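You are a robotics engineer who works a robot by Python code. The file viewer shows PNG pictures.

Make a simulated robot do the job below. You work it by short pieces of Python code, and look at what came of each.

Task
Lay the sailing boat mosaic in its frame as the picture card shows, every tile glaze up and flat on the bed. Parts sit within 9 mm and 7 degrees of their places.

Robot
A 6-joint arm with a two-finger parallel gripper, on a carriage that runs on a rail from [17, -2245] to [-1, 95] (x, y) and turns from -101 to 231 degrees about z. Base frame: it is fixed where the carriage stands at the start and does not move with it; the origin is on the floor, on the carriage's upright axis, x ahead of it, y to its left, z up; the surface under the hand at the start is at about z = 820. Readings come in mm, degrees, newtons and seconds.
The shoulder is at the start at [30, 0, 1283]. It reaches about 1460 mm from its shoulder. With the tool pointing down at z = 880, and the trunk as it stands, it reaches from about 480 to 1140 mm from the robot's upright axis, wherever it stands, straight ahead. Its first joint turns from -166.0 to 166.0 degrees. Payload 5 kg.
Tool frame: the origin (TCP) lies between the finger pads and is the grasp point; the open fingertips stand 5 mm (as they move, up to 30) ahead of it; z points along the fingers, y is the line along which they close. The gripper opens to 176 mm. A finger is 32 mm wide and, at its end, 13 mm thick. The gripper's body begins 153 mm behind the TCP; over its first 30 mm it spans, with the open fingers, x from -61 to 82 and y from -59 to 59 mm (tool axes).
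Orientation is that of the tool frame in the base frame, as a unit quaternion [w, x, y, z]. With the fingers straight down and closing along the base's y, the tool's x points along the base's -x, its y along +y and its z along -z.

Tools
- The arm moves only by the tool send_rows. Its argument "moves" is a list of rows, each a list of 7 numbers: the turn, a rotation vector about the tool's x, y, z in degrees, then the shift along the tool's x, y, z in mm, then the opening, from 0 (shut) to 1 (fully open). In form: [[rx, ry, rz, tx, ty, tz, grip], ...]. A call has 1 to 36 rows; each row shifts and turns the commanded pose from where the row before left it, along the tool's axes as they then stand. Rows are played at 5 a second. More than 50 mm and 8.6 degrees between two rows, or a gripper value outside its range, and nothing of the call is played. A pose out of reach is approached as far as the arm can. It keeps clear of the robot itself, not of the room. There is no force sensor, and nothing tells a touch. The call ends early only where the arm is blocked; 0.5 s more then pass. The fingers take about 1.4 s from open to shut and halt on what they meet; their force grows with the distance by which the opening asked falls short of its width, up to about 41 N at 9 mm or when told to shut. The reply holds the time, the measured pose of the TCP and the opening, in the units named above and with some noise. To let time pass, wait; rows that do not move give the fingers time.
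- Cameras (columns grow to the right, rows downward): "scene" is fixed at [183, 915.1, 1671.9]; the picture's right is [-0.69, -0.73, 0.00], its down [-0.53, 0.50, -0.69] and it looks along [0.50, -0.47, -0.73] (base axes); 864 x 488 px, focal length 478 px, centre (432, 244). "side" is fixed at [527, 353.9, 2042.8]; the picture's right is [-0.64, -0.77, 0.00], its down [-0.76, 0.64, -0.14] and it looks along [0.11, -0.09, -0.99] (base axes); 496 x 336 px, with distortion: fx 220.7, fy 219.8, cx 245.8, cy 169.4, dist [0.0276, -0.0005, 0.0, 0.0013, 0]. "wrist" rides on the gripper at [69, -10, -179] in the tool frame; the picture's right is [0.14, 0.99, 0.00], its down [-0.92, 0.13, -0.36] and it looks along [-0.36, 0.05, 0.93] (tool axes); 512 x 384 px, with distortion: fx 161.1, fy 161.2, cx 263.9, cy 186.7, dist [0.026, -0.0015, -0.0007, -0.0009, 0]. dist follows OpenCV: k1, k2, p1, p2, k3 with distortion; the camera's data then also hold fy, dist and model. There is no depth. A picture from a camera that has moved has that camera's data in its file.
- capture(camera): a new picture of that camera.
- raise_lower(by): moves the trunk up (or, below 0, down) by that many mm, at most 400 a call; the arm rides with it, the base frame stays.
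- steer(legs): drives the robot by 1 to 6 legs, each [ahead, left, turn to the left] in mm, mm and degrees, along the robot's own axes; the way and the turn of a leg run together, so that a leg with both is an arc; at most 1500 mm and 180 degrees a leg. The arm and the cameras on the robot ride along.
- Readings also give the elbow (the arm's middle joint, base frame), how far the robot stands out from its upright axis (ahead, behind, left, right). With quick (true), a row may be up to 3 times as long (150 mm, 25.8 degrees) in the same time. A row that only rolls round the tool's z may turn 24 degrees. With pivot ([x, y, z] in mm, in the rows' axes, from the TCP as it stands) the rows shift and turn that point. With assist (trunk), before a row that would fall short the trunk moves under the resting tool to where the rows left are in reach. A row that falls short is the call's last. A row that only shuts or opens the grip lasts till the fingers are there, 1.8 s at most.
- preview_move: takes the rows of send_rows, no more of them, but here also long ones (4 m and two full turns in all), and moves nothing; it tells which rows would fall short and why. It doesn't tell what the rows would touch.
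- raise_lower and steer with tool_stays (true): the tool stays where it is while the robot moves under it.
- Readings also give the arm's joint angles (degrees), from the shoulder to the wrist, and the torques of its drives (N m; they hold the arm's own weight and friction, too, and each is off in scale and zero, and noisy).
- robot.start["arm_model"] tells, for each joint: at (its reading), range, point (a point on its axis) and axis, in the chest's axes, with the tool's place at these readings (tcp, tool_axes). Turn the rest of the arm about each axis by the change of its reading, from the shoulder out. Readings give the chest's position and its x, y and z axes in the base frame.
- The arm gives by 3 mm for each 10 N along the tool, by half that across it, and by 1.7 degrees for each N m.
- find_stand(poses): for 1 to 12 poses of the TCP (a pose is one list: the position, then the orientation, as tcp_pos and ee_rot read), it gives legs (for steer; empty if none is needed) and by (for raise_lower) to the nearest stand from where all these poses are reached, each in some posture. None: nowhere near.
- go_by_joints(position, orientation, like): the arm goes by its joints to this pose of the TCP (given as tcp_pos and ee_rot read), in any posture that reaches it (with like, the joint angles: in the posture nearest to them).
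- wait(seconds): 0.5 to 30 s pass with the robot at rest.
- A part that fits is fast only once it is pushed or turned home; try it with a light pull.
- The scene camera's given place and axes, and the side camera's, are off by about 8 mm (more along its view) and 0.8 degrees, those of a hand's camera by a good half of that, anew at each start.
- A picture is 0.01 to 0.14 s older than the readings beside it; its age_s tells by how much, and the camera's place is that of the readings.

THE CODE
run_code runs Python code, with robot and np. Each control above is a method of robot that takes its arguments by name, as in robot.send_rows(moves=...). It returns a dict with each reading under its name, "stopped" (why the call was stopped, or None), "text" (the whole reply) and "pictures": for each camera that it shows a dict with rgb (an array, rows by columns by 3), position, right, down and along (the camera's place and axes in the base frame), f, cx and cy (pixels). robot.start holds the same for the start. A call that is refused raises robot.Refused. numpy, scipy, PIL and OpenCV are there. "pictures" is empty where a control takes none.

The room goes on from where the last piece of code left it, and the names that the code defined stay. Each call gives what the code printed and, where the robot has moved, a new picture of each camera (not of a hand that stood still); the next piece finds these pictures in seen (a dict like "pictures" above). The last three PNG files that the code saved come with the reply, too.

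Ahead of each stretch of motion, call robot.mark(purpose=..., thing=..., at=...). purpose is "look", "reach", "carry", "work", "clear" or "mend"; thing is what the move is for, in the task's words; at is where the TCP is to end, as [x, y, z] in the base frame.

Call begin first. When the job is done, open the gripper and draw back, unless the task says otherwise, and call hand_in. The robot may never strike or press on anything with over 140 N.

Request:
begin()

```text
The code runs in /workdir/runs/start0.
time: 0.0
tcp_pos: [653.5, -199.7, 1168.1]
ee_rot: [0.001, 0.0, 1.0, -0.001]
grip_width: 176.1
joint angles: [17.9, 26.5, 0.0, 115.6, 0.0, 38.0, -17.9]
joint torques: [-1.23, -59.51, -0.19, -14.35, -0.33, 0.34, 0.3]
elbow: [344.6, -100.0, 1847.9]
trunk travel left (down, up): [-250.0, 100.0]
robot x, y, heading: [-1.1, -0.6, -0.2]
stands out: [721.0, 247.0, 350.0, 2476.0]
chest position: [0.4, -1.2, 1284.0]
chest axes: [[1.0, 0.0, 0.0], [0.0, 1.0, 0.0], [0.0, 0.0, 1.0]]
at 0 s; pictures: scene, wrist, side
```

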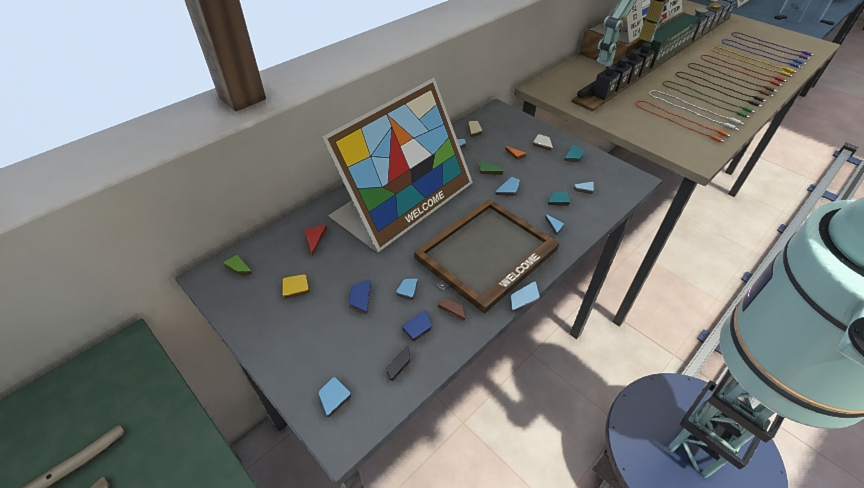

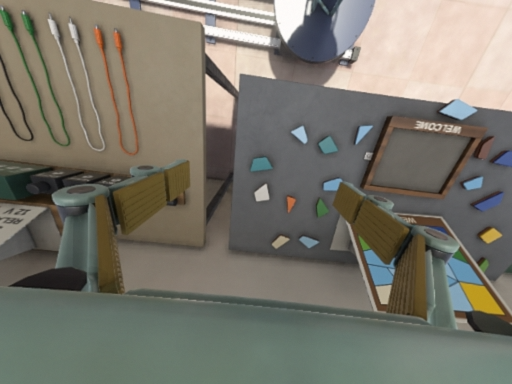

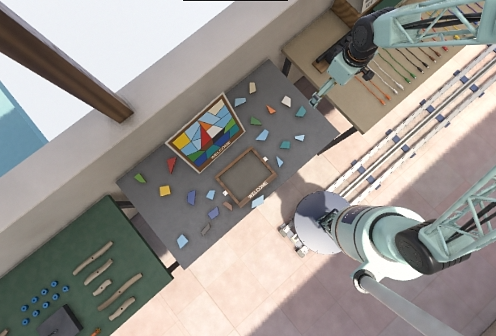

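```python
import numpy as np, cv2, json
from PIL import Image
print(robot.start.keys())
for k,v in robot.start.items():
    if k!='pictures': print(k, v)
for k,p in robot.start['pictures'].items():
    print(k,{a:(b if a!='rgb' else b.shape) for a,b in p.items()})
P0=robot.start['pictures']
def crop(img,x0,y0,x1,y1,s,name):
    c=cv2.resize(img[y0:y1,x0:x1],None,fx=s,fy=s,interpolation=cv2.INTER_CUBIC)
    Image.fromarray(c).save(name)
crop(P0['scene']['rgb'],310,70,490,260,6,'card.png')
crop(P0['scene']['rgb'],200,190,570,430,4,'left.png')
crop(P0['scene']['rgb'],400,100,640,330,5,'right.png')
```

```text
dict_keys(['stopped', 'text', 'time', 'tcp_pos', 'ee_rot', 'grip_width', 'joint angles', 'joint torques', 'elbow', 'trunk travel left (down, up)', 'robot x, y, heading', 'stands out', 'chest position', 'chest axes', 'pictures', 'arm_model'])
stopped None
text time: 0.0
tcp_pos: [653.5, -199.7, 1168.1]
ee_rot: [0.001, 0.0, 1.0, -0.001]
grip_width: 176.1
joint angles: [17.9, 26.5, 0.0, 115.6, 0.0, 38.0, -17.9]
joint torques: [-1.23, -59.51, -0.19, -14.35, -0.33, 0.34, 0.3]
elbow: [344.6, -100.0, 1847.9]
trunk travel left (down, up): [-250.0, 100.0]
robot x, y, heading: [-1.1, -0.6, -0.2]
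stands out: [721.0, 247.0, 350.0, 2476.0]
chest position: [0.4, -1.2, 1284.0]
chest axes: [[1.0, 0.0, 0.0], [0.0, 1.0, 0.0], [0.0, 0.0, 1.0]]
time 0.0
tcp_pos [653.5, -199.7, 1168.1]
ee_rot [0.001, 0.0, 1.0, -0.001]
grip_width 176.1
joint angles [17.9, 26.5, 0.0, 115.6, 0.0, 38.0, -17.9]
joint torques [-1.23, -59.51, -0.19, -14.35, -0.33, 0.34, 0.3]
elbow [344.6, -100.0, 1847.9]
trunk travel left (down, up) [-250.0, 100.0]
robot x, y, heading [-1.1, -0.6, -0.2]
stands out [721.0, 247.0, 350.0, 2476.0]
chest position [0.4, -1.2, 1284.0]
chest axes [[1.0, 0.0, 0.0], [0.0, 1.0, 0.0], [0.0, 0.0, 1.0]]
arm_model {'at': [17.9, 26.48, 0.0, 115.56, -0.01, 37.96, -17.89], 'range': [[-164.0, 164.0], [-84.0, 118.0], [0.0, 0.0], [2.0, 147.0], [-164.0, 164.0], [-115.0, 115.0], [-172.0, 172.0]], 'point': [[30.0, 0.0, -178.0], [30.0, 0.0, 0.0], [112.7, -26.7, 174.4], [343.9, -101.4, 561.4], [465.8, -140.7, 470.4], [653.1, -201.2, 218.2], [653.1, -201.2, 148.2]], 'axis': [[0.0, 0.0, -1.0], [0.3073, 0.9516, 0.0], [0.0, 0.0, 0.0], [0.3073, 0.9516, 0.0], [0.5854, -0.189, -0.7884], [0.3072, 0.9516, -0.0001], [0.0, -0.0001, -1.0]], 'slides': [False, False, False, False, False, False, False], 'tcp': [653.1, -201.2, -114.8], 'tool_axes': [[-1.0, 0.0, 0.0], [0.0, 1.0, -0.0001], [0.0, -0.0001, -1.0]]}
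scene {'position': array([ 183. ,  915.1, 1671.9]), 'right': array([-0.6855, -0.728 ,  0.    ]), 'down': array([-0.5283,  0.4974, -0.6881]), 'along': array([ 0.501 , -0.4717, -0.7256]), 'f': 477.5, 'cx': 432.0, 'cy': 244.0, 'age_s': 0.043, 'rgb': (488, 864, 3)}
wrist {'position': array([ 584.9, -211.3, 1348.5]), 'right': array([-0.1379,  0.9904,  0.0017]), 'down': array([0.9232, 0.1279, 0.3623]), 'along': array([ 0.3587,  0.0516, -0.932 ]), 'f': 161.1, 'cx': 263.9, 'cy': 186.7, 'fy': 161.2, 'dist': array([ 0.026 , -0.0015, -0.0007, -0.0009,  0.    ]), 'model': 'radial', 'age_s': 0.022, 'rgb': (384, 512, 3)}
side {'position': array([ 527. ,  353.9, 2042.8]), 'right': array([-0.6438, -0.7652,  0.    ]), 'down': array([-0.7578,  0.6376, -0.1388]), 'along': array([ 0.1062, -0.0893, -0.9903]), 'f': 220.7, 'cx': 245.8, 'cy': 169.4, 'fy': 219.8, 'dist': array([ 0.0276, -0.0005,  0.    ,  0.0013,  0.    ]), 'model': 'radial', 'age_s': 0.036, 'rgb': (336, 496, 3)}
at 0 s; pictures: card.png, left.png, right.png
```

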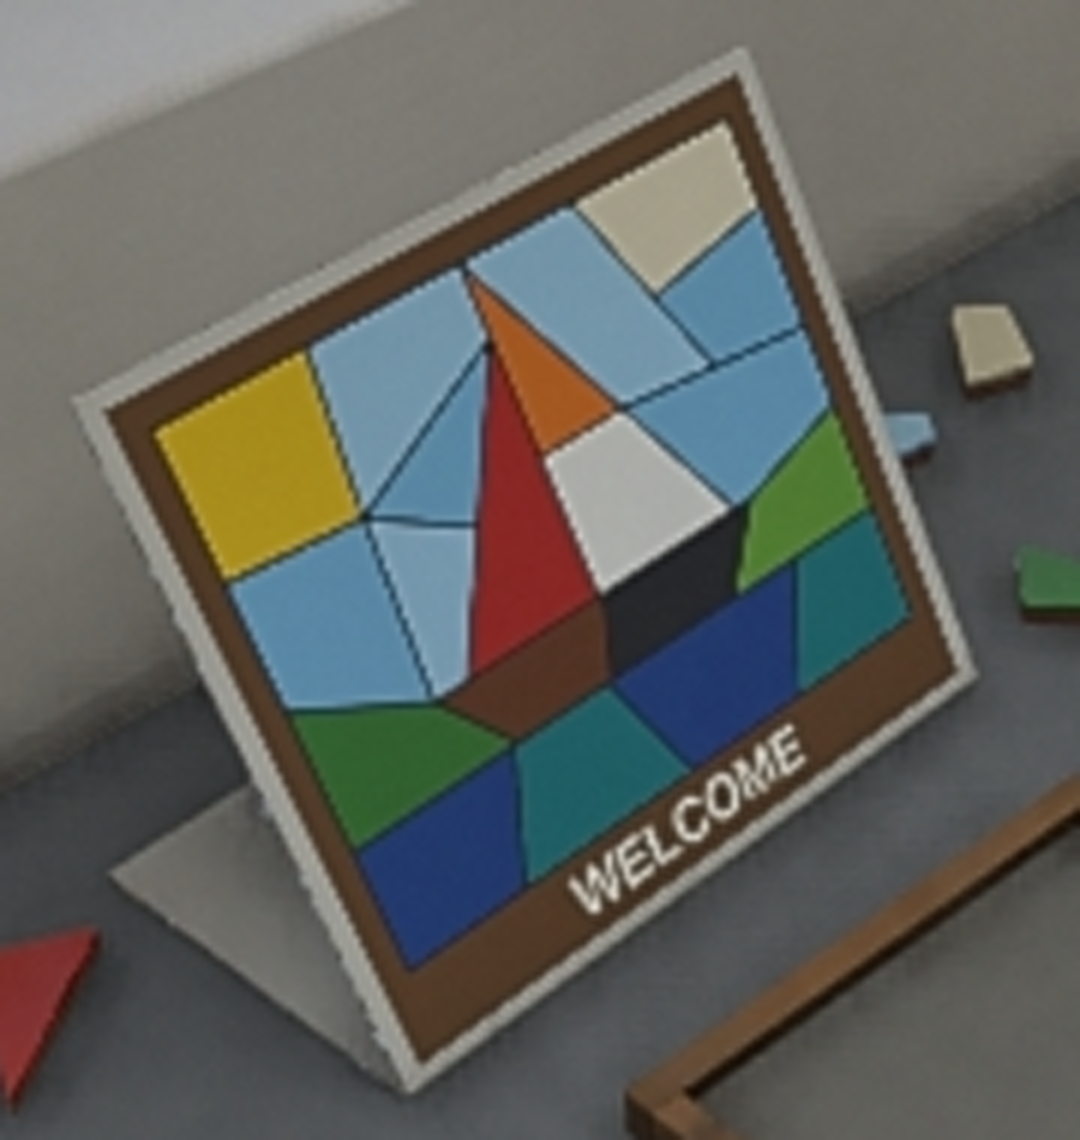

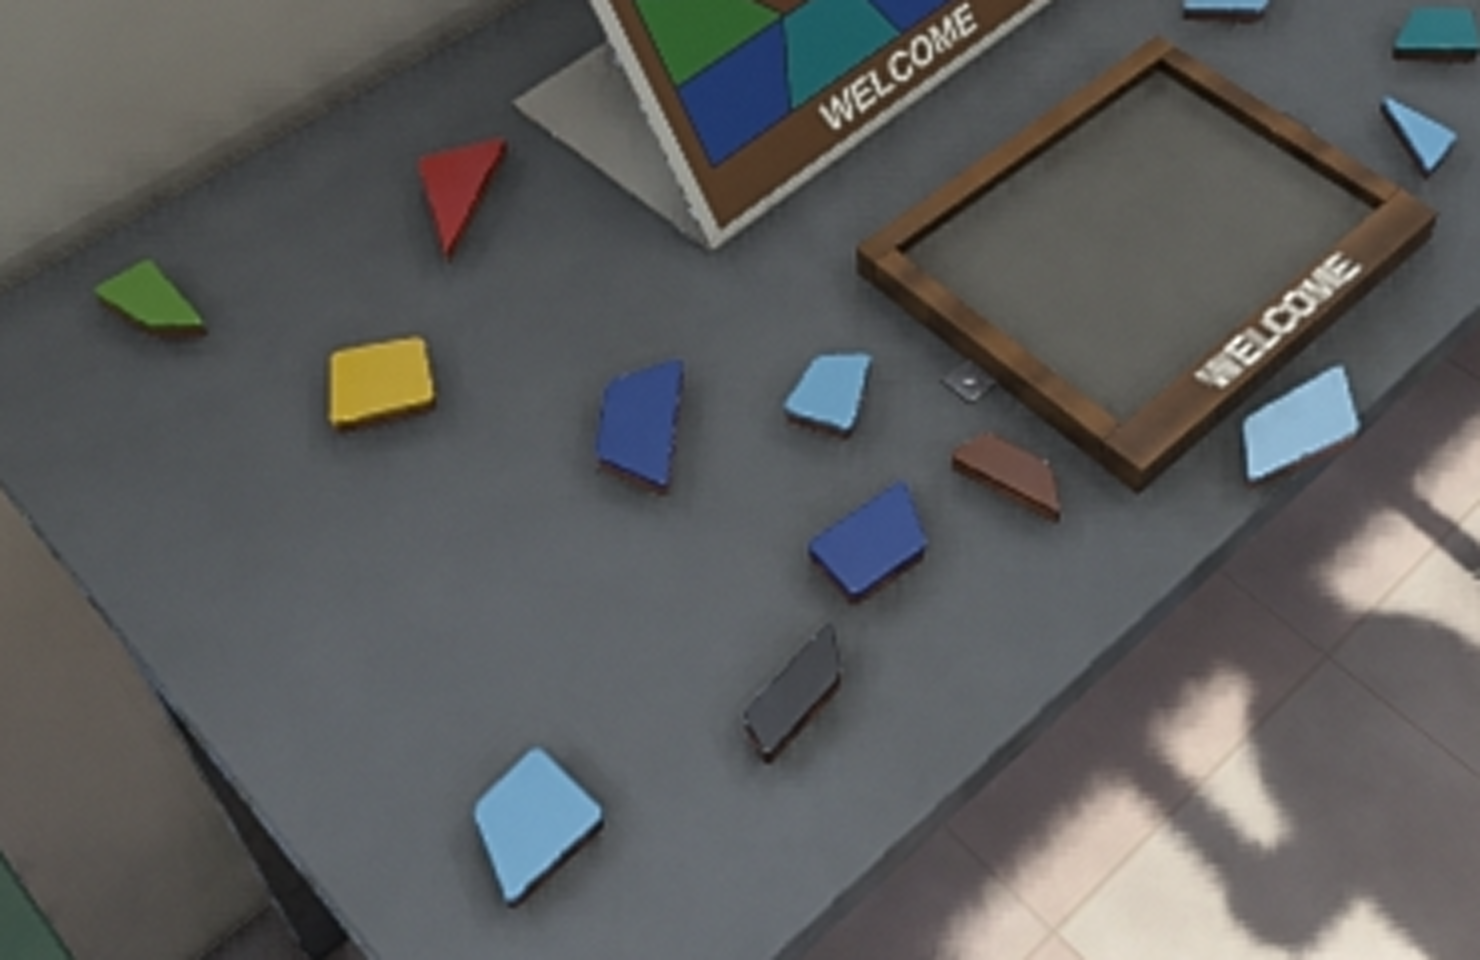

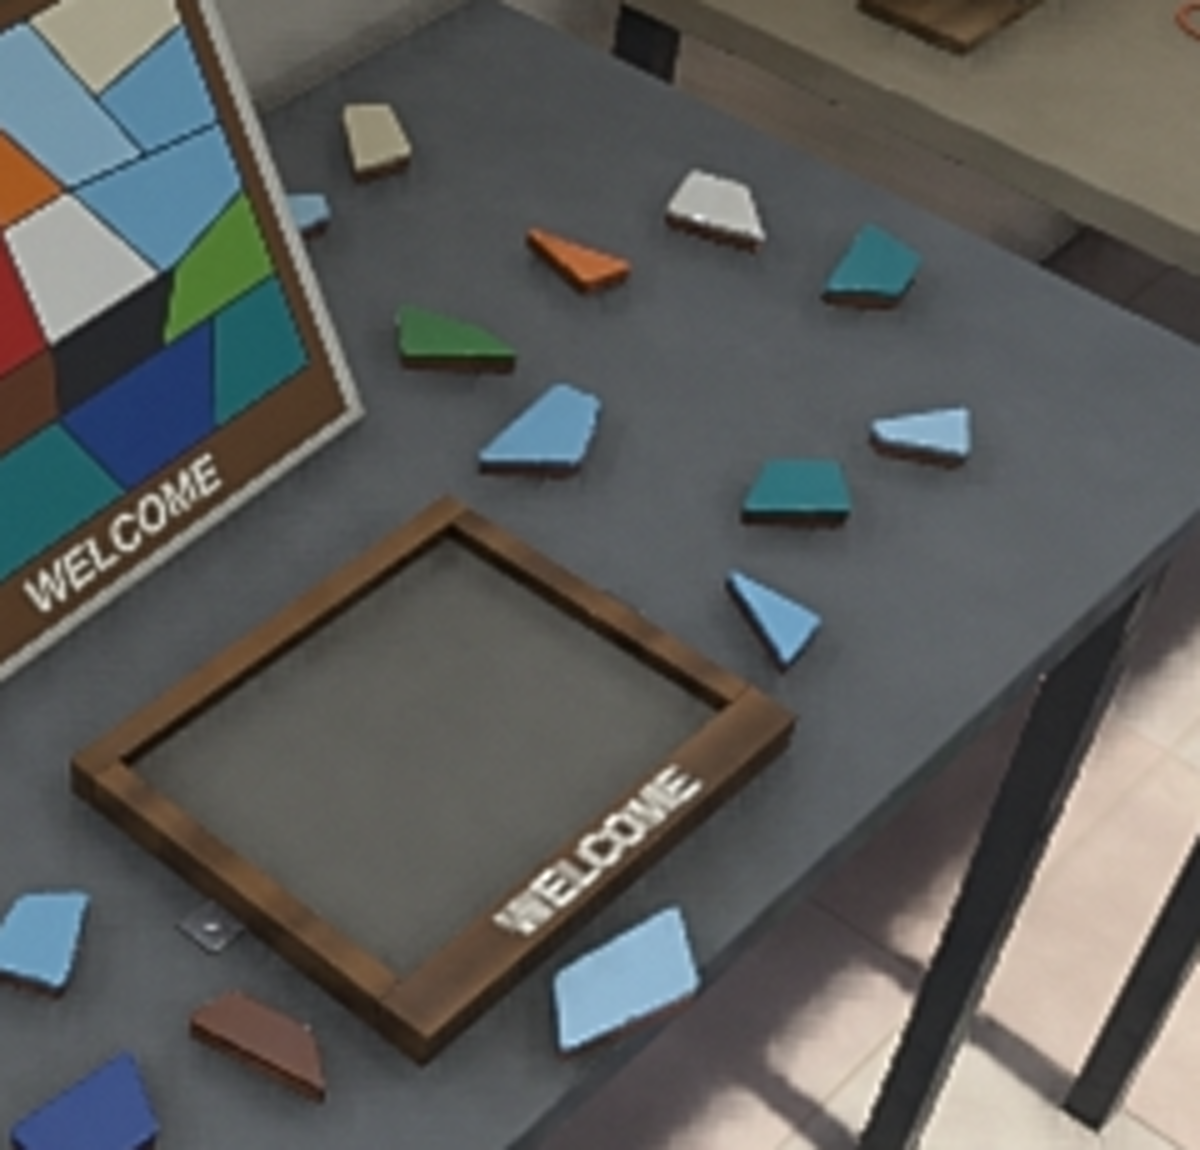

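```python
import time
def cap(cam,n=8):
    ims=[];p=None
    for i in range(n):
        r=robot.capture(camera=cam)
        p=r['pictures'][cam]; ims.append(p['rgb'].astype(np.float32))
    q=dict(p); q['img']=np.mean(ims,0); q['std']=np.std(ims,0).mean(); q['r']={k:v for k,v in r.items() if k not in('pictures',)}
    return q
t=time.time()
S0=cap('scene',12); W0=cap('wrist',12); D0=cap('side',12)
print(time.time()-t,S0['std'],W0['std'],D0['std'])
print(W0['r'])
def camR(p): 
    R=np.array([p['right'],p['down'],p['along']],float)
    u,s,vt=np.linalg.svd(R); return u@vt
def proj(p,X):
    X=np.asarray(X,float); R=p['R'] if 'R' in p else camR(p)
    c=(X-np.asarray(p['position']))@R.T
    x=c[...,0]/c[...,2]; y=c[...,1]/c[...,2]
    if 'dist' in p:
        k1,k2,p1,p2,k3=p['dist']; r2=x*x+y*y
        f=1+k1*r2+k2*r2*r2+k3*r2**3
        x,y=x*f+2*p1*x*y+p2*(r2+2*x*x), y*f+p1*(r2+2*y*y)+2*p2*x*y
    return np.stack([p['cx']+p['f']*x,p['cy']+p.get('fy',p['f'])*y],-1)
def ray(p,uv):
    uv=np.asarray(uv,float); R=p['R'] if 'R' in p else camR(p)
    xd=(uv[...,0]-p['cx'])/p['f']; yd=(uv[...,1]-p['cy'])/p.get('fy',p['f'])
    x,y=xd.copy(),yd.copy()
    if 'dist' in p:
        k1,k2,p1,p2,k3=p['dist']
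        for i in range(20):
            r2=x*x+y*y; f=1+k1*r2+k2*r2*r2+k3*r2**3
            x,y=(xd-(2*p1*x*y+p2*(r2+2*x*x)))/f,(yd-(p1*(r2+2*y*y)+2*p2*x*y))/f
    return np.stack([x,y,np.ones_like(x)],-1)@R
def onz(p,uv,z):
    d=ray(p,uv); o=np.asarray(p['position'],float)
    return o+d*((z-o[2])/d[...,2])[...,None]
def ortho(p,x0,x1,y0,y1,z,s):
    # picture up = +x, picture right = -y
    xs=x1-(np.arange(int((x1-x0)*s))+.5)/s; ys=y1-(np.arange(int((y1-y0)*s))+.5)/s
    X=np.stack(list(np.meshgrid(xs,ys,indexing='ij'))+[np.full((len(xs),len(ys)),z)],-1)
    uv=proj(p,X).astype(np.float32)
    im=p['img'] if 'img' in p else p['rgb'].astype(np.float32)
    return cv2.remap(im,uv[...,0],uv[...,1],cv2.INTER_CUBIC)
def save(im,name): Image.fromarray(np.clip(im,0,255).astype(np.uint8)).save(name)
def grid(im,x0,x1,y0,y1,s,step=100):
    im=np.clip(im,0,255).astype(np.uint8).copy()
    for x in np.arange(np.ceil(x0/step)*step,x1,step):
        r=int((x1-x)*s); cv2.line(im,(0,r),(12,r),(255,255,0),1); cv2.putText(im,str(int(x)),(14,r+4),0,0.45,(255,255,0),1)
    for y in np.arange(np.ceil(y0/step)*step,y1,step):
        c=int((y1-y)*s); cv2.line(im,(c,0),(c,12),(255,255,0),1); cv2.putText(im,str(int(y)),(c-12,26),0,0.45,(255,255,0),1)
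    return im
B=(350,1100,-200,950)
for n,p in (('s',S0),('w',W0),('d',D0)):
    save(grid(ortho(p,*B,830,1.2),*B,1.2),f'o_{n}.png')
```

```text
7.95331597328186 0.7164573 4.485012 0.7094548
{'stopped': None, 'text': 'taken', 'taken': ''}
at 0 s; pictures: o_s.png, o_w.png, o_d.png
```

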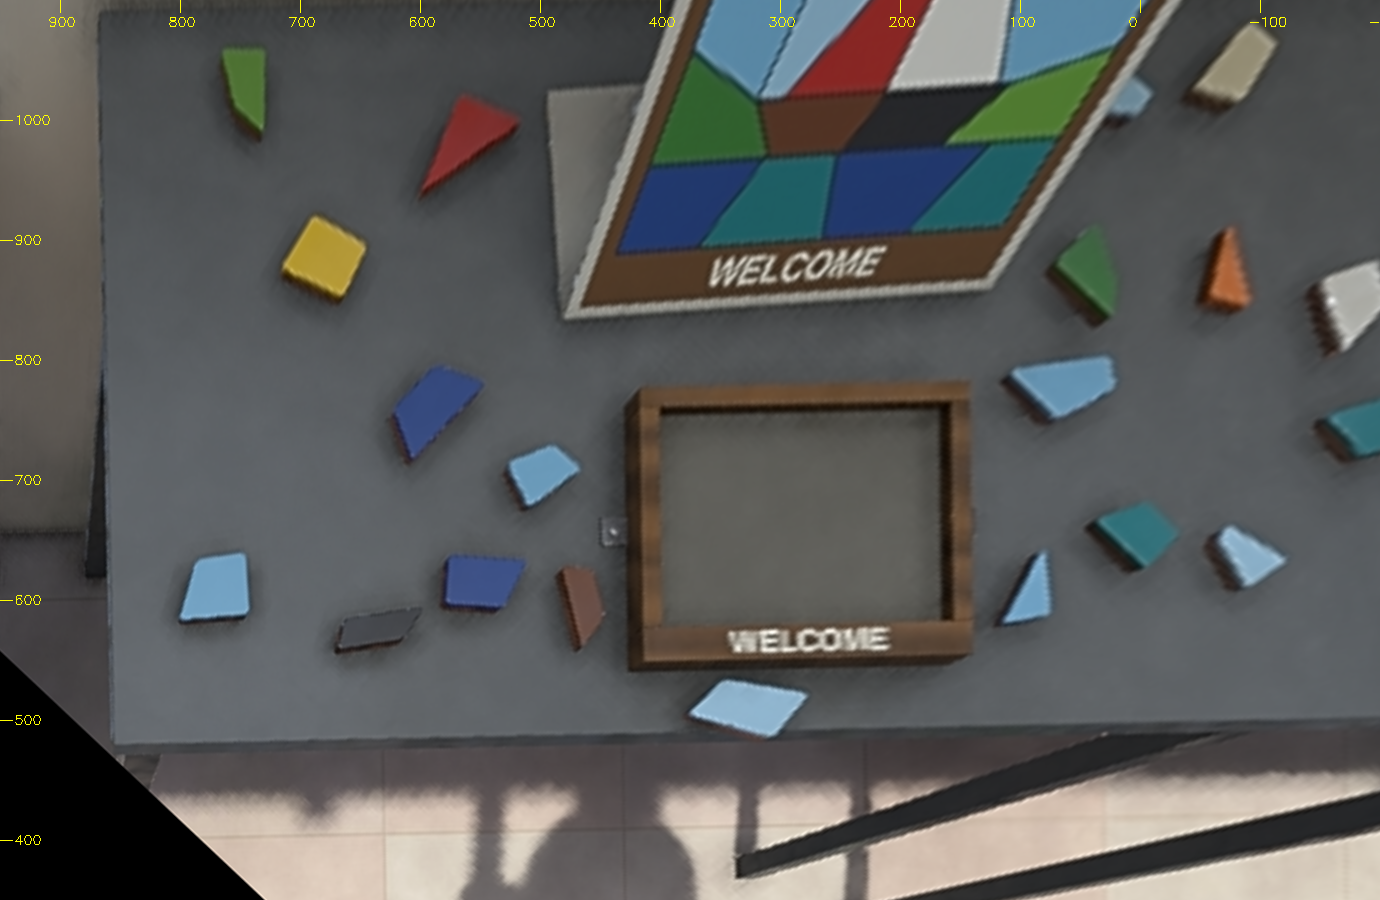

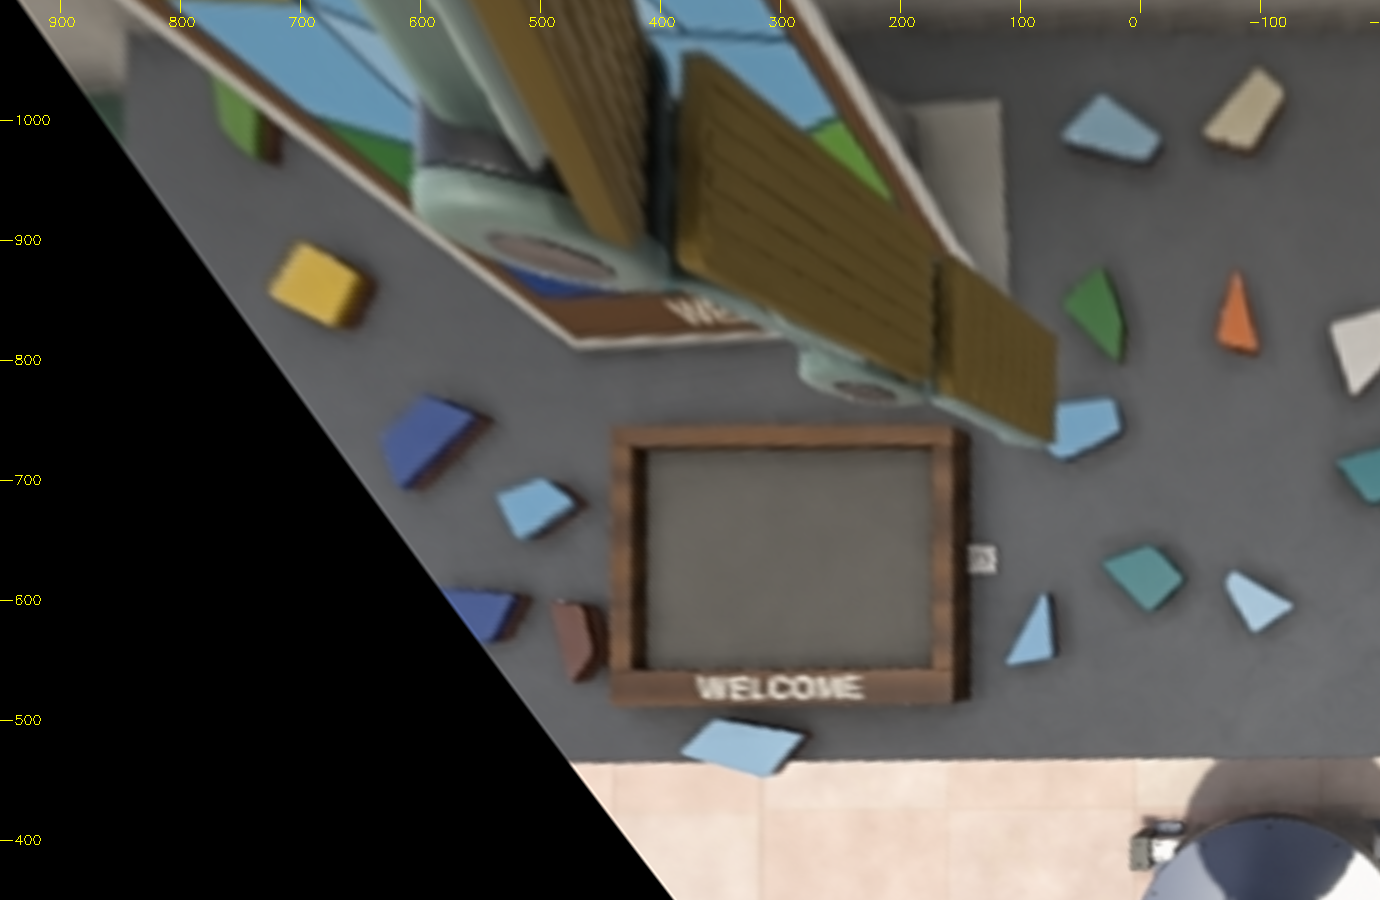

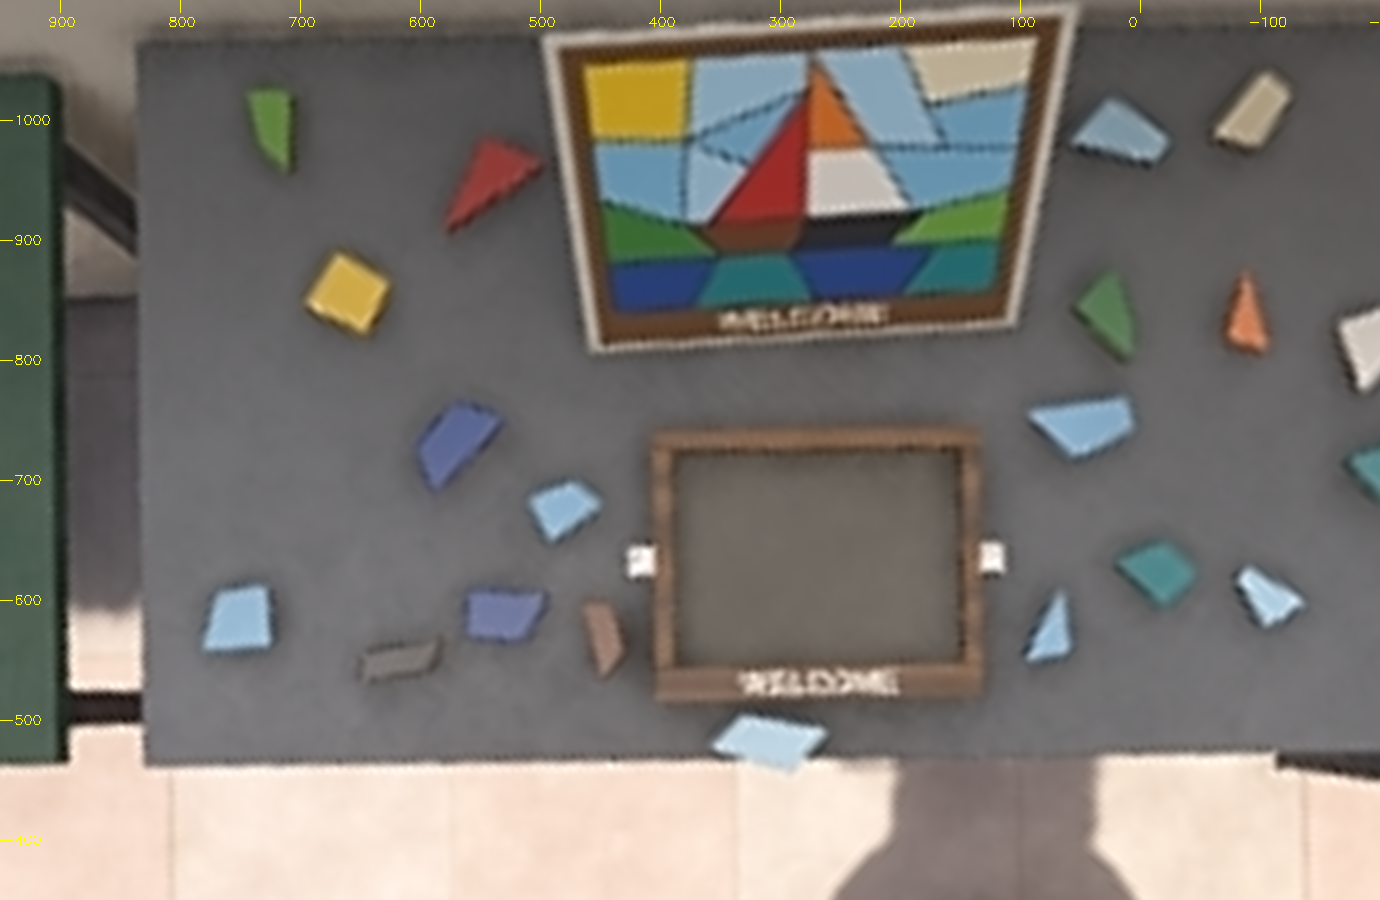

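```python
def zoom(p,x0,y0,x1,y1,s,name,pts=None,gain=1.0,tick=10):
    im=p['img'] if 'img' in p else p['rgb'].astype(np.float32)
    M=np.array([[s,0,-x0*s],[0,s,-y0*s]],float)
    c=cv2.warpAffine(im,M,(int((x1-x0)*s),int((y1-y0)*s)),flags=cv2.INTER_CUBIC)
    c=np.clip(c*gain,0,255).astype(np.uint8).copy()
    for x in range(int(np.ceil(x0/tick)*tick),int(x1),tick):
        cv2.line(c,(int((x-x0)*s),0),(int((x-x0)*s),8),(255,255,0),1)
        if x%(2*tick)==0: cv2.putText(c,str(x),(int((x-x0)*s)-12,22),0,0.42,(255,255,0),1)
    for y in range(int(np.ceil(y0/tick)*tick),int(y1),tick):
        cv2.line(c,(0,int((y-y0)*s)),(8,int((y-y0)*s)),(255,255,0),1)
        if y%(2*tick)==0: cv2.putText(c,str(y),(10,int((y-y0)*s)+4),0,0.42,(255,255,0),1)
    if pts is not None:
        for pl in pts:
            q=(np.atleast_2d(pl)-[x0,y0])*s
            if len(q)==1: cv2.circle(c,tuple(np.round(q[0]).astype(int)),3,(255,0,255),1)
            else: cv2.polylines(c,[np.round(q*16).astype(np.int32)],True,(255,0,255),1,cv2.LINE_AA,4)
    if name: Image.fromarray(c).save(name)
    return c
# card corners of the picture area (from the enlarged crop)
cc=np.array([[153,433],[727,120],[912,617],[410,972]])/6+[310,70]-0.5+0.5/6
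H=cv2.getPerspectiveTransform(np.float32([[0,0],[240,0],[240,180],[0,180]]),np.float32(cc))
s=5;m=25
A=np.array([[1/s,0,-m],[0,1/s,-m],[0,0,1]])
cardim=cv2.warpPerspective(S0['img'],H@A,((240+2*m)*s,(180+2*m+10)*s),flags=cv2.INTER_CUBIC|cv2.WARP_INVERSE_MAP)
save(cardim*1.3,'cardrect.png')
zoom(W0,0,0,512,384,3,'w0.png',tick=20)
zoom(D0,110,50,350,270,6,'d0.png')
```

```text
at 0 s; pictures: cardrect.png, w0.png, d0.png
```

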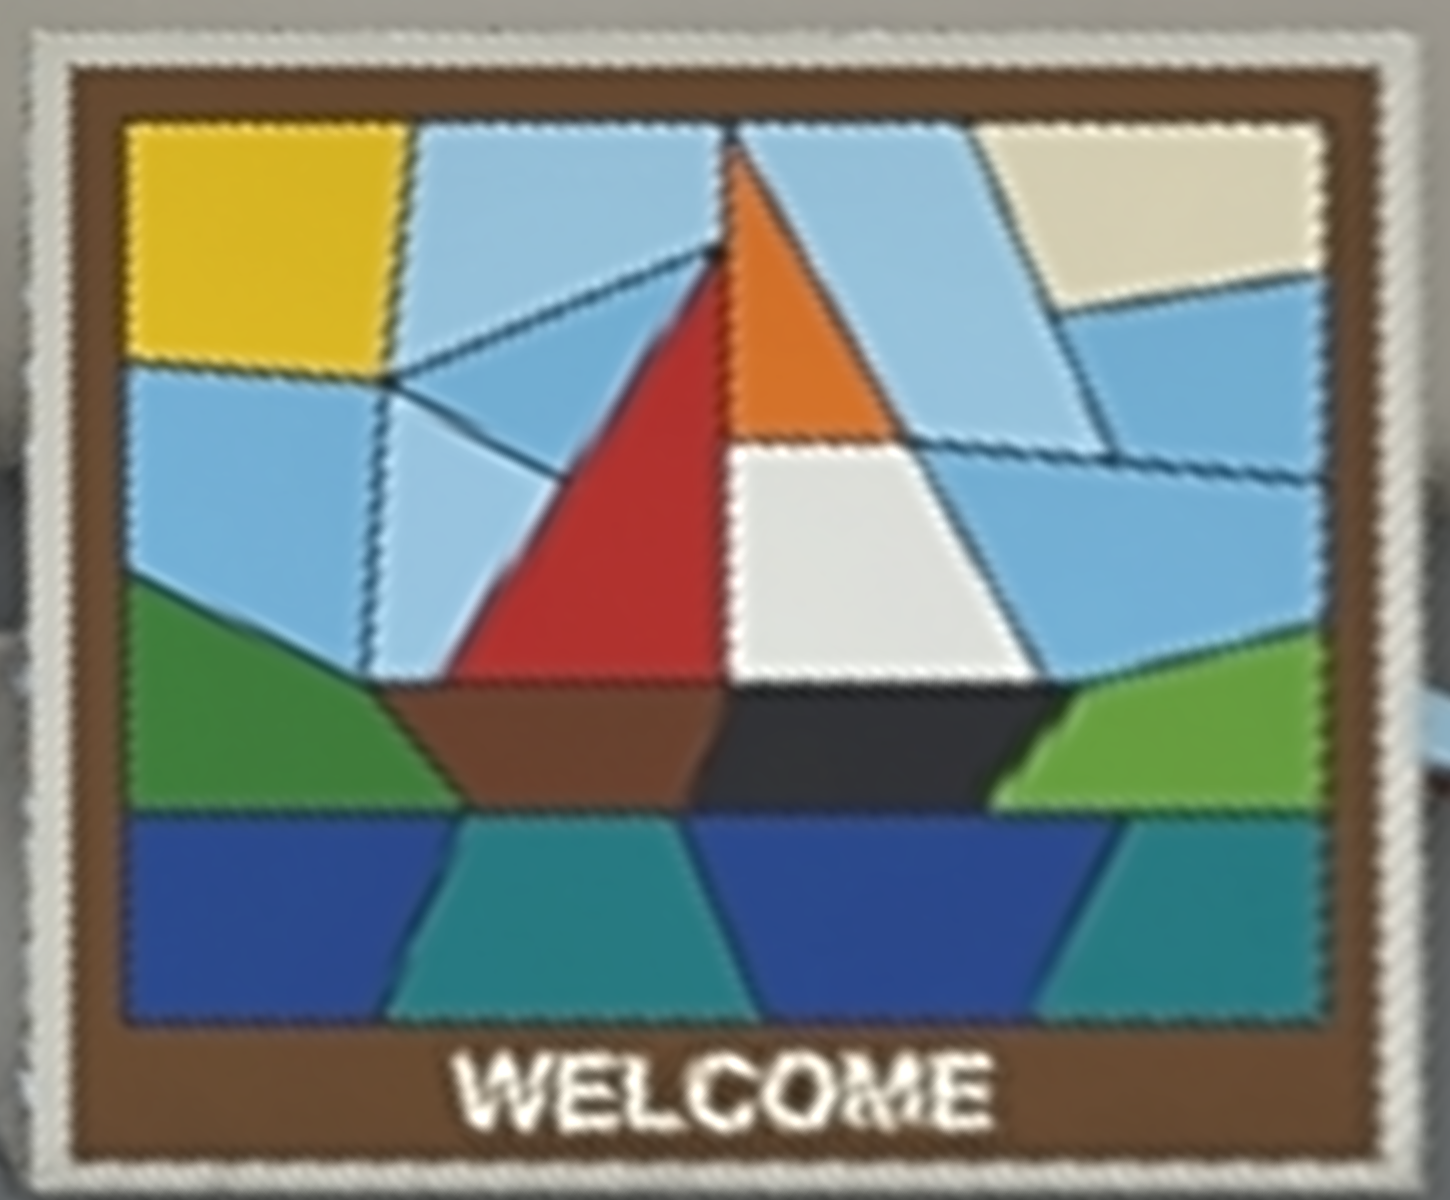

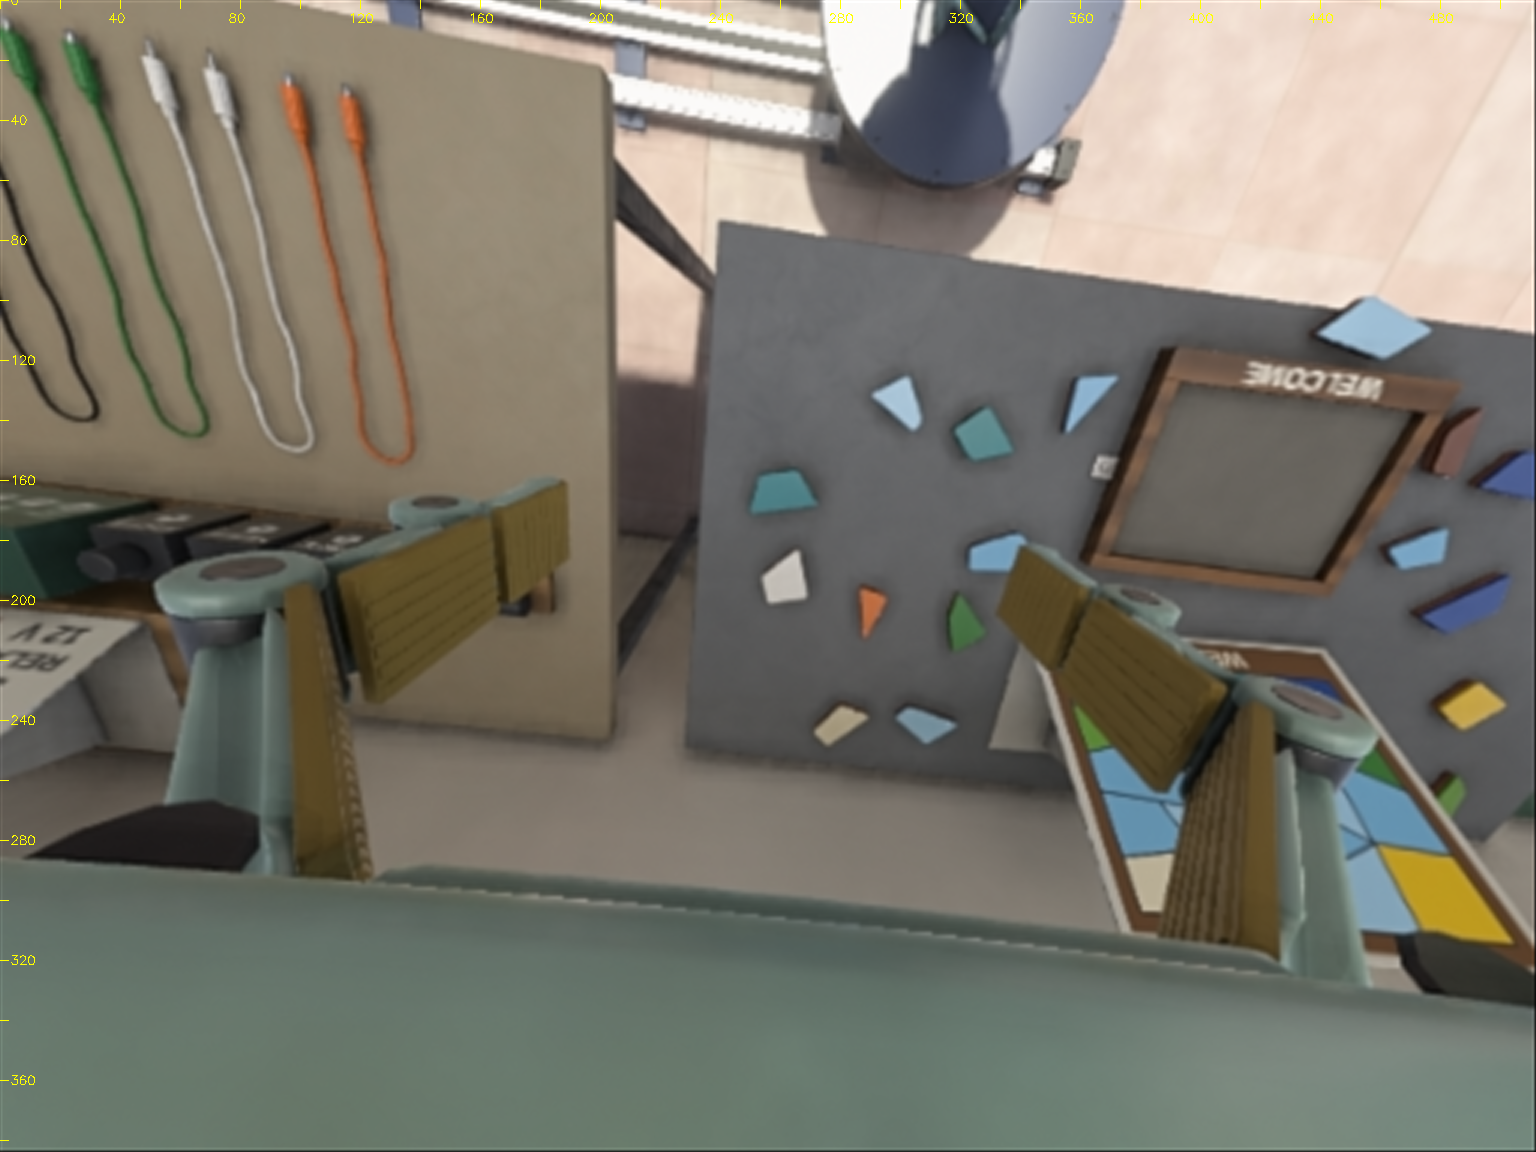

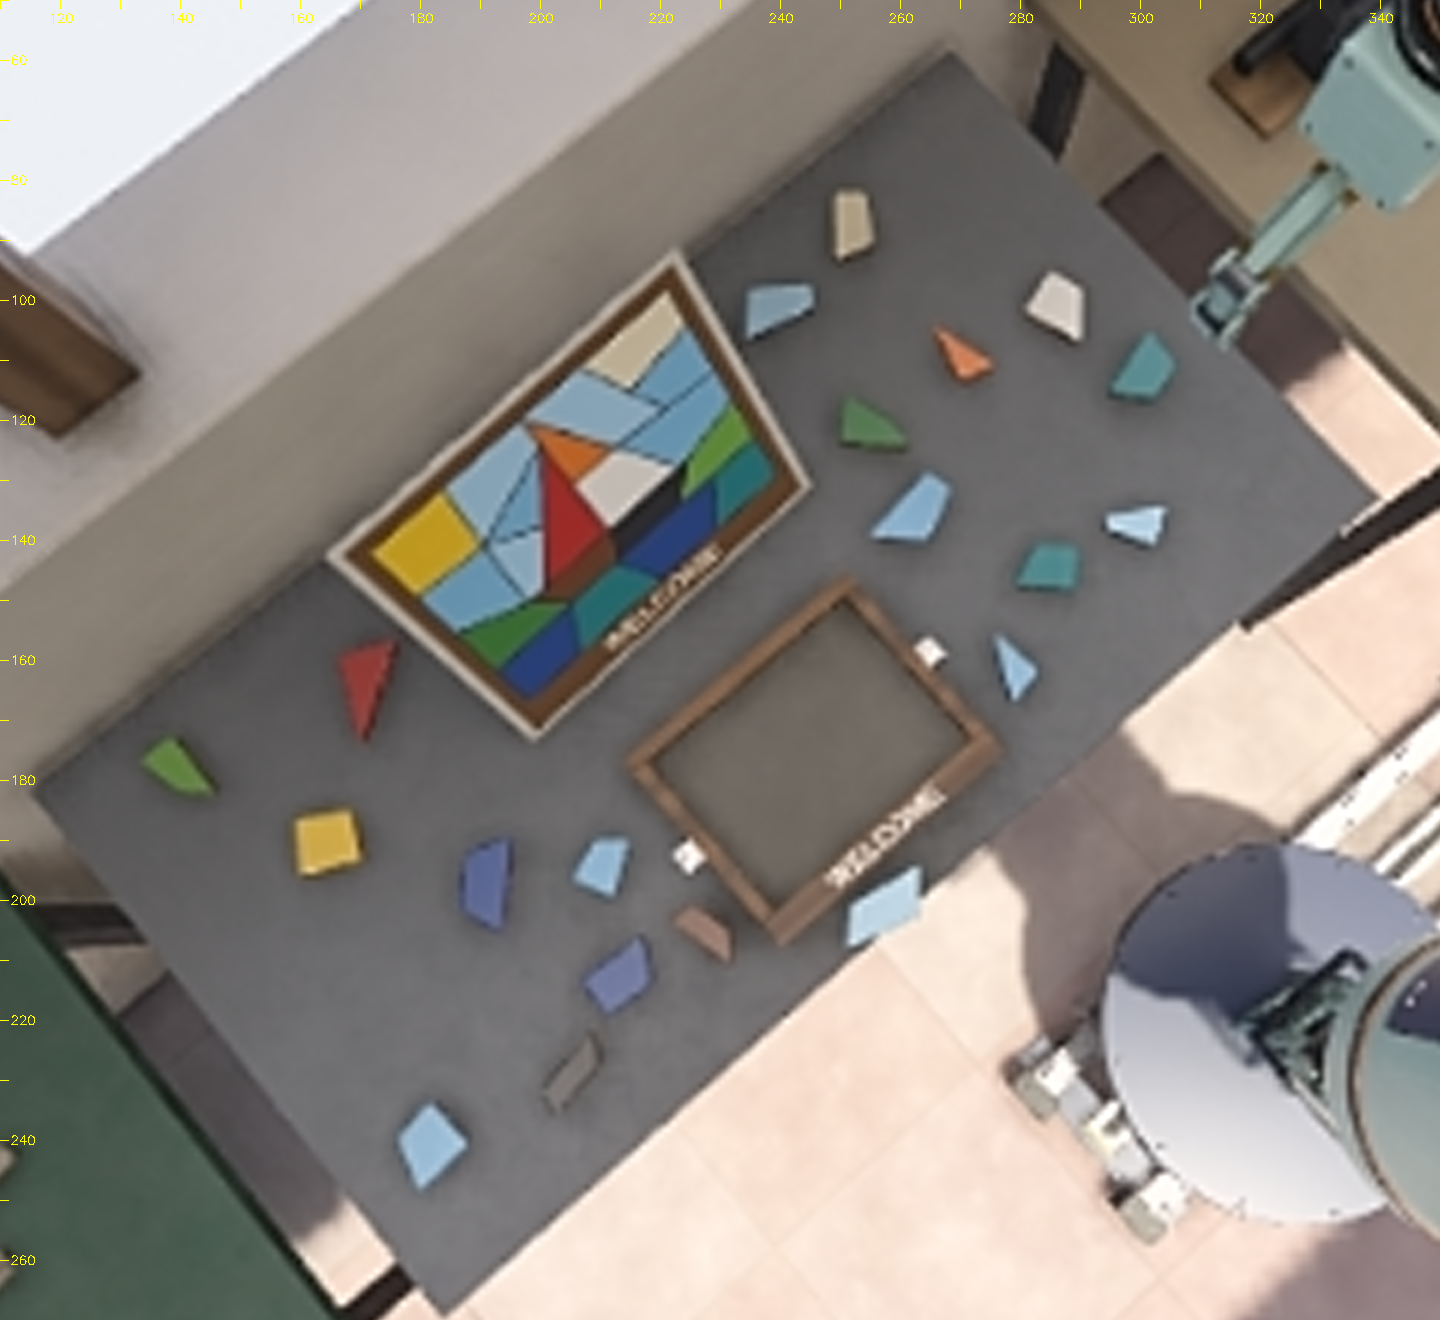

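```python
from scipy.optimize import least_squares, minimize
from scipy.spatial.transform import Rotation as Rot
from scipy import ndimage as ndi
VP=dict(TL=(125,125),TR=(1325,125),BR=(1325,1025),BL=(125,1025),A=(415,125),B=(385,381),C=(125,361),D=(729,125),E=(728,242),F=(568,484),G=(439,683),H=(368,683),I=(125,568),J=(728,683),K=(728,440),L=(906,440),M=(970,125),N=(1056,318),O=(1119,460),P=(1325,272),Q=(1325,482),R=(1044,683),S=(1080,683),T=(1325,622),U=(984,812),V=(689,812),W=(470,812),X=(125,812),Y=(1325,812),Z1=(460,812),Z1b=(380,1025),Z2=(680,812),Z2b=(768,1025),Z3=(1128,812),Z3b=(1028,1025))
# mosaic coordinates: u right, v up, origin in the centre
V0={k:np.array([(a-725)/5,(575-b)/5]) for k,(a,b) in VP.items()}
TP=dict(yellow='TL C B A',skyTL='A B E D',skytri='B F E',skyslim='B H G F',skyL='C I H B',red='E G J',orange='D K L',white='K J R L',
 skypar='D L O M',cream='M N P TR',skyR='N O Q P',skypent='L R S T Q',lgreen='S U Y T',dgreen='I X W H',brown='H W V J',black='J V U S',
 navyL='X BL Z1b Z1',tealM='Z1 Z1b Z2b Z2',navyM='Z2 Z2b Z3b Z3',tealR='Z3 Z3b BR Y')
TP={k:v.split() for k,v in TP.items()}
def area(P): return 0.5*np.sum(P[:,0]*np.roll(P[:,1],-1)-P[:,1]*np.roll(P[:,0],-1))
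def centroid(P):
    Q=np.roll(P,-1,0); c=P[:,0]*Q[:,1]-P[:,1]*Q[:,0]
    return ((P+Q)*c[:,None]).sum(0)/(3*c.sum())
def inset(P,d):
    E=np.roll(P,-1,0)-P; E=E/np.linalg.norm(E,axis=1)[:,None]; N=np.stack([-E[:,1],E[:,0]],1)
    Np=np.roll(N,1,0)
    return P+d*(N+Np)/(1+(N*Np).sum(1))[:,None]
def R2(t): c,s=np.cos(t),np.sin(t); return np.array([[c,-s],[s,c]])
CELL={k:np.array([V0[a] for a in v]) for k,v in TP.items()}
print({k:round(area(v)) for k,v in CELL.items()},sum(area(v) for v in CELL.values()))
CEN={k:centroid(v) for k,v in CELL.items()}
# seeds in the side picture
seedD=dict(yellow=(328,843),skyTL=(775,308),skytri=(1014,672),skyslim=(1142,524),skyL=(430,1145),red=(366,682),orange=(965,360),white=(1058,303),skypar=(884,907),cream=(852,224),skyR=(603,867),skypent=(918,513),lgreen=(177,768),dgreen=(868,428),brown=(707,930),black=(572,1073),navyL=(618,978),tealM=(1146,372),navyM=(487,885),tealR=(1052,568))
seedD={k:np.array(v)/6+[110,50] for k,v in seedD.items()}
seedS=dict(yellow=(295.5,285),skytri=(555,223),skyslim=(586,187),skyL=(334,395),red=(315,236),orange=(516,152),white=(543,141),skypar=(525,295),cream=(475,127),skyR=(407,287),skypent=(509,186),lgreen=(237,264),dgreen=(489,167.5),brown=(452,307.5),black=(399,362),navyL=(417,324),tealM=(574,152.5),navyM=(360,295),tealR=(559,197.5))
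seedW=dict(yellow=(1472,705),skyTL=(924,723),skytri=(1087,395),skyslim=(901,402),orange=(871,606),white=(786,582),skypar=(1375,328),cream=(838,724),skyR=(1420,549),dgreen=(964,625),brown=(1455,443),tealM=(783,493),tealR=(984,436))
seedW={k:np.array(v)/3 for k,v in seedW.items()}
def samp(im,uv):
    uv=np.asarray(uv,np.float32); sh=uv.shape[:-1]; uv=uv.reshape(-1,2)
    out=np.stack([ndi.map_coordinates(im[...,c],[uv[:,1],uv[:,0]],order=1,mode='nearest') for c in range(3)],-1)
    return out.reshape(sh+(3,))
def coarse(p,k,seed,z=830):
    c=onz(p,seed,z); col=samp(p['img'],np.array(seed)+np.array([[0,0],[.7,0],[-.7,0],[0,.7],[0,-.7]])).mean(0)
    g=np.arange(-70,70.1,1.0); X,Y=np.meshgrid(c[0]+g,c[1]+g,indexing='ij')
    im=samp(p['img'],proj(p,np.stack([X,Y,np.full_like(X,z)],-1)))
    bg=np.median(im.reshape(-1,3),0)
    d=np.linalg.norm(im-col,axis=-1); m=d<0.5*np.linalg.norm(col-bg)
    lab,n=ndi.label(m); m=lab==lab[70,70]
    cx,cy=X[m].mean(),Y[m].mean()
    P=inset(CELL[k],2)-centroid(inset(CELL[k],2)); best=[]
    for mir in (1,-1):
      b=(0,0)
      for th in np.arange(0,360,2):
        Q=(P*[mir,1])@R2(np.radians(th)).T+[cx,cy]
        mm=np.zeros(m.shape,np.uint8); cv2.fillPoly(mm,[np.round((Q-[X[0,0],Y[0,0]])[:,::-1]*16).astype(np.int32)],1,8,4)
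        iou=(m&(mm>0)).sum()/(m|(mm>0)).sum()
        if iou>b[0]: b=(iou,th)
      best.append(b)
    return cx,cy,m.sum(),best,col
CO={}
for k in TP:
    s=k.ljust(8)+f'{area(CELL[k]):5.0f} '
    for n,p,sd in (('S',S0,seedS),('D',D0,seedD),('W',W0,seedW)):
        if k in sd:
            r=coarse(p,k,sd[k]); CO[n,k]=r
            s+=f'| {n} {r[0]:5.0f} {r[1]:5.0f} a{r[2]:5d} iou {r[3][0][0]:.2f} th {r[3][0][1]:3d} mir {r[3][1][0]:.2f} '
    print(s)
print([robot.capture(camera='wrist')['pictures']['wrist']['position'] for i in range(4)])
```

```text
{'yellow': 2712, 'skyTL': 2408, 'skytri': 1215, 'skyslim': 1423, 'skyL': 2583, 'red': 2549, 'orange': 1121, 'white': 2401, 'skypar': 2886, 'cream': 2161, 'skyR': 1687, 'skypent': 2751, 'lgreen': 1811, 'dgreen': 2076, 'brown': 1494, 'black': 1669, 'navyL': 2513, 'tealM': 2590, 'navyM': 3016, 'tealR': 2104} 43171.22
yellow   2712 | S   886   679 a 2659 iou 0.91 th  66 mir 0.90 | D   855   660 a 2447 iou 0.95 th  66 mir 0.92 | W   863   689 a 2747 iou 0.87 th  64 mir 0.88 
skyTL    2408 | D   989    14 a 2174 iou 0.94 th 236 mir 0.76 | W   991    23 a 2286 iou 0.91 th 236 mir 0.76 
skytri   1215 | S   604    89 a 1088 iou 0.88 th 308 mir 0.72 | D   572    73 a  902 iou 0.91 th 310 mir 0.75 | W   569    88 a 1025 iou 0.91 th 310 mir 0.75 
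skyslim  1423 | S   637   -92 a 1306 iou 0.92 th 152 mir 0.80 | D   602  -107 a 1161 iou 0.93 th 154 mir 0.81 | W   598   -96 a 1237 iou 0.94 th 152 mir 0.81 
skyL     2583 | S   610   769 a 2393 iou 0.95 th 188 mir 0.87 | D   583   751 a 2179 iou 0.95 th 190 mir 0.87 
red      2549 | S   987   560 a 2360 iou 0.91 th  68 mir 0.74 | D   952   542 a 2040 iou 0.90 th  66 mir 0.75 
orange   1121 | S   870   -75 a 1056 iou 0.84 th 254 mir 0.76 | D   832   -90 a  869 iou 0.89 th 256 mir 0.77 | W   833   -81 a  996 iou 0.86 th 254 mir 0.77 
white    2401 | S   850  -180 a 2421 iou 0.86 th 200 mir 0.80 | D   814  -194 a 2187 iou 0.94 th 198 mir 0.84 | W   811  -186 a 2265 iou 0.93 th 200 mir 0.83 
skypar   2886 | S   511   325 a 2787 iou 0.91 th 138 mir 0.72 | D   480   309 a 2172 iou 0.85 th 142 mir 0.72 | W   477   333 a 2062 iou 0.82 th 138 mir 0.69 
cream    2161 | S  1046   -83 a 2193 iou 0.85 th 320 mir 0.79 | D  1006   -96 a 1909 iou 0.95 th 320 mir 0.84 | W  1007   -89 a 2149 iou 0.86 th 322 mir 0.81 
skyR     1687 | S   706   498 a 1617 iou 0.89 th 120 mir 0.83 | D   677   481 a 1464 iou 0.95 th 118 mir 0.86 | W   678   507 a 1639 iou 0.88 th 114 mir 0.82 
skypent  2751 | S   781    60 a 2612 iou 0.93 th 284 mir 0.80 | D   746    45 a 2407 iou 0.94 th 284 mir 0.79 
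lgreen   1811 | S  1032   744 a 1606 iou 0.94 th 358 mir 0.82 | D   998   723 a 1345 iou 0.88 th   0 mir 0.81 
dgreen   2076 | S   876    40 a 1700 iou 0.91 th 224 mir 0.78 | D   841    26 a 1317 iou 0.75 th 226 mir 0.73 | W   840    36 a 1686 iou 0.93 th 224 mir 0.78 
brown    1494 | S   600   463 a 1140 iou 0.93 th  14 mir 0.85 | D   570   447 a  870 iou 0.72 th  20 mir 0.72 | W   570   474 a 1019 iou 0.84 th  12 mir 0.81 
black    1669 | S   578   622 a 3730 iou 0.35 th 272 mir 0.33 | D   548   621 a  491 iou 0.36 th 272 mir 0.37 
navyL    2513 | S   616   548 a 2132 iou 0.96 th 266 mir 0.85 | D   588   532 a 1699 iou 0.78 th 266 mir 0.75 
tealM    2590 | S   747  -199 a 2199 iou 0.94 th 106 mir 0.93 | D   711  -215 a 1872 iou 0.84 th 106 mir 0.83 | W   708  -205 a 2074 iou 0.93 th 106 mir 0.92 
navyM    3016 | S   762   589 a 2632 iou 0.96 th 136 mir 0.96 | D   732   571 a 2057 iou 0.78 th 138 mir 0.78 
tealR    2104 | S   657    -1 a 1814 iou 0.94 th 226 mir 0.80 | D   624   -17 a 1564 iou 0.87 th 222 mir 0.78 | W   620    -4 a 1674 iou 0.92 th 226 mir 0.80 
[array([ 584.9, -211.3, 1348.5]), array([ 584.9, -211.3, 1348.5]), array([ 584.9, -211.3, 1348.5]), array([ 584.9, -211.3, 1348.5])]
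at 0 s; pictures: none, as the robot has not moved
```

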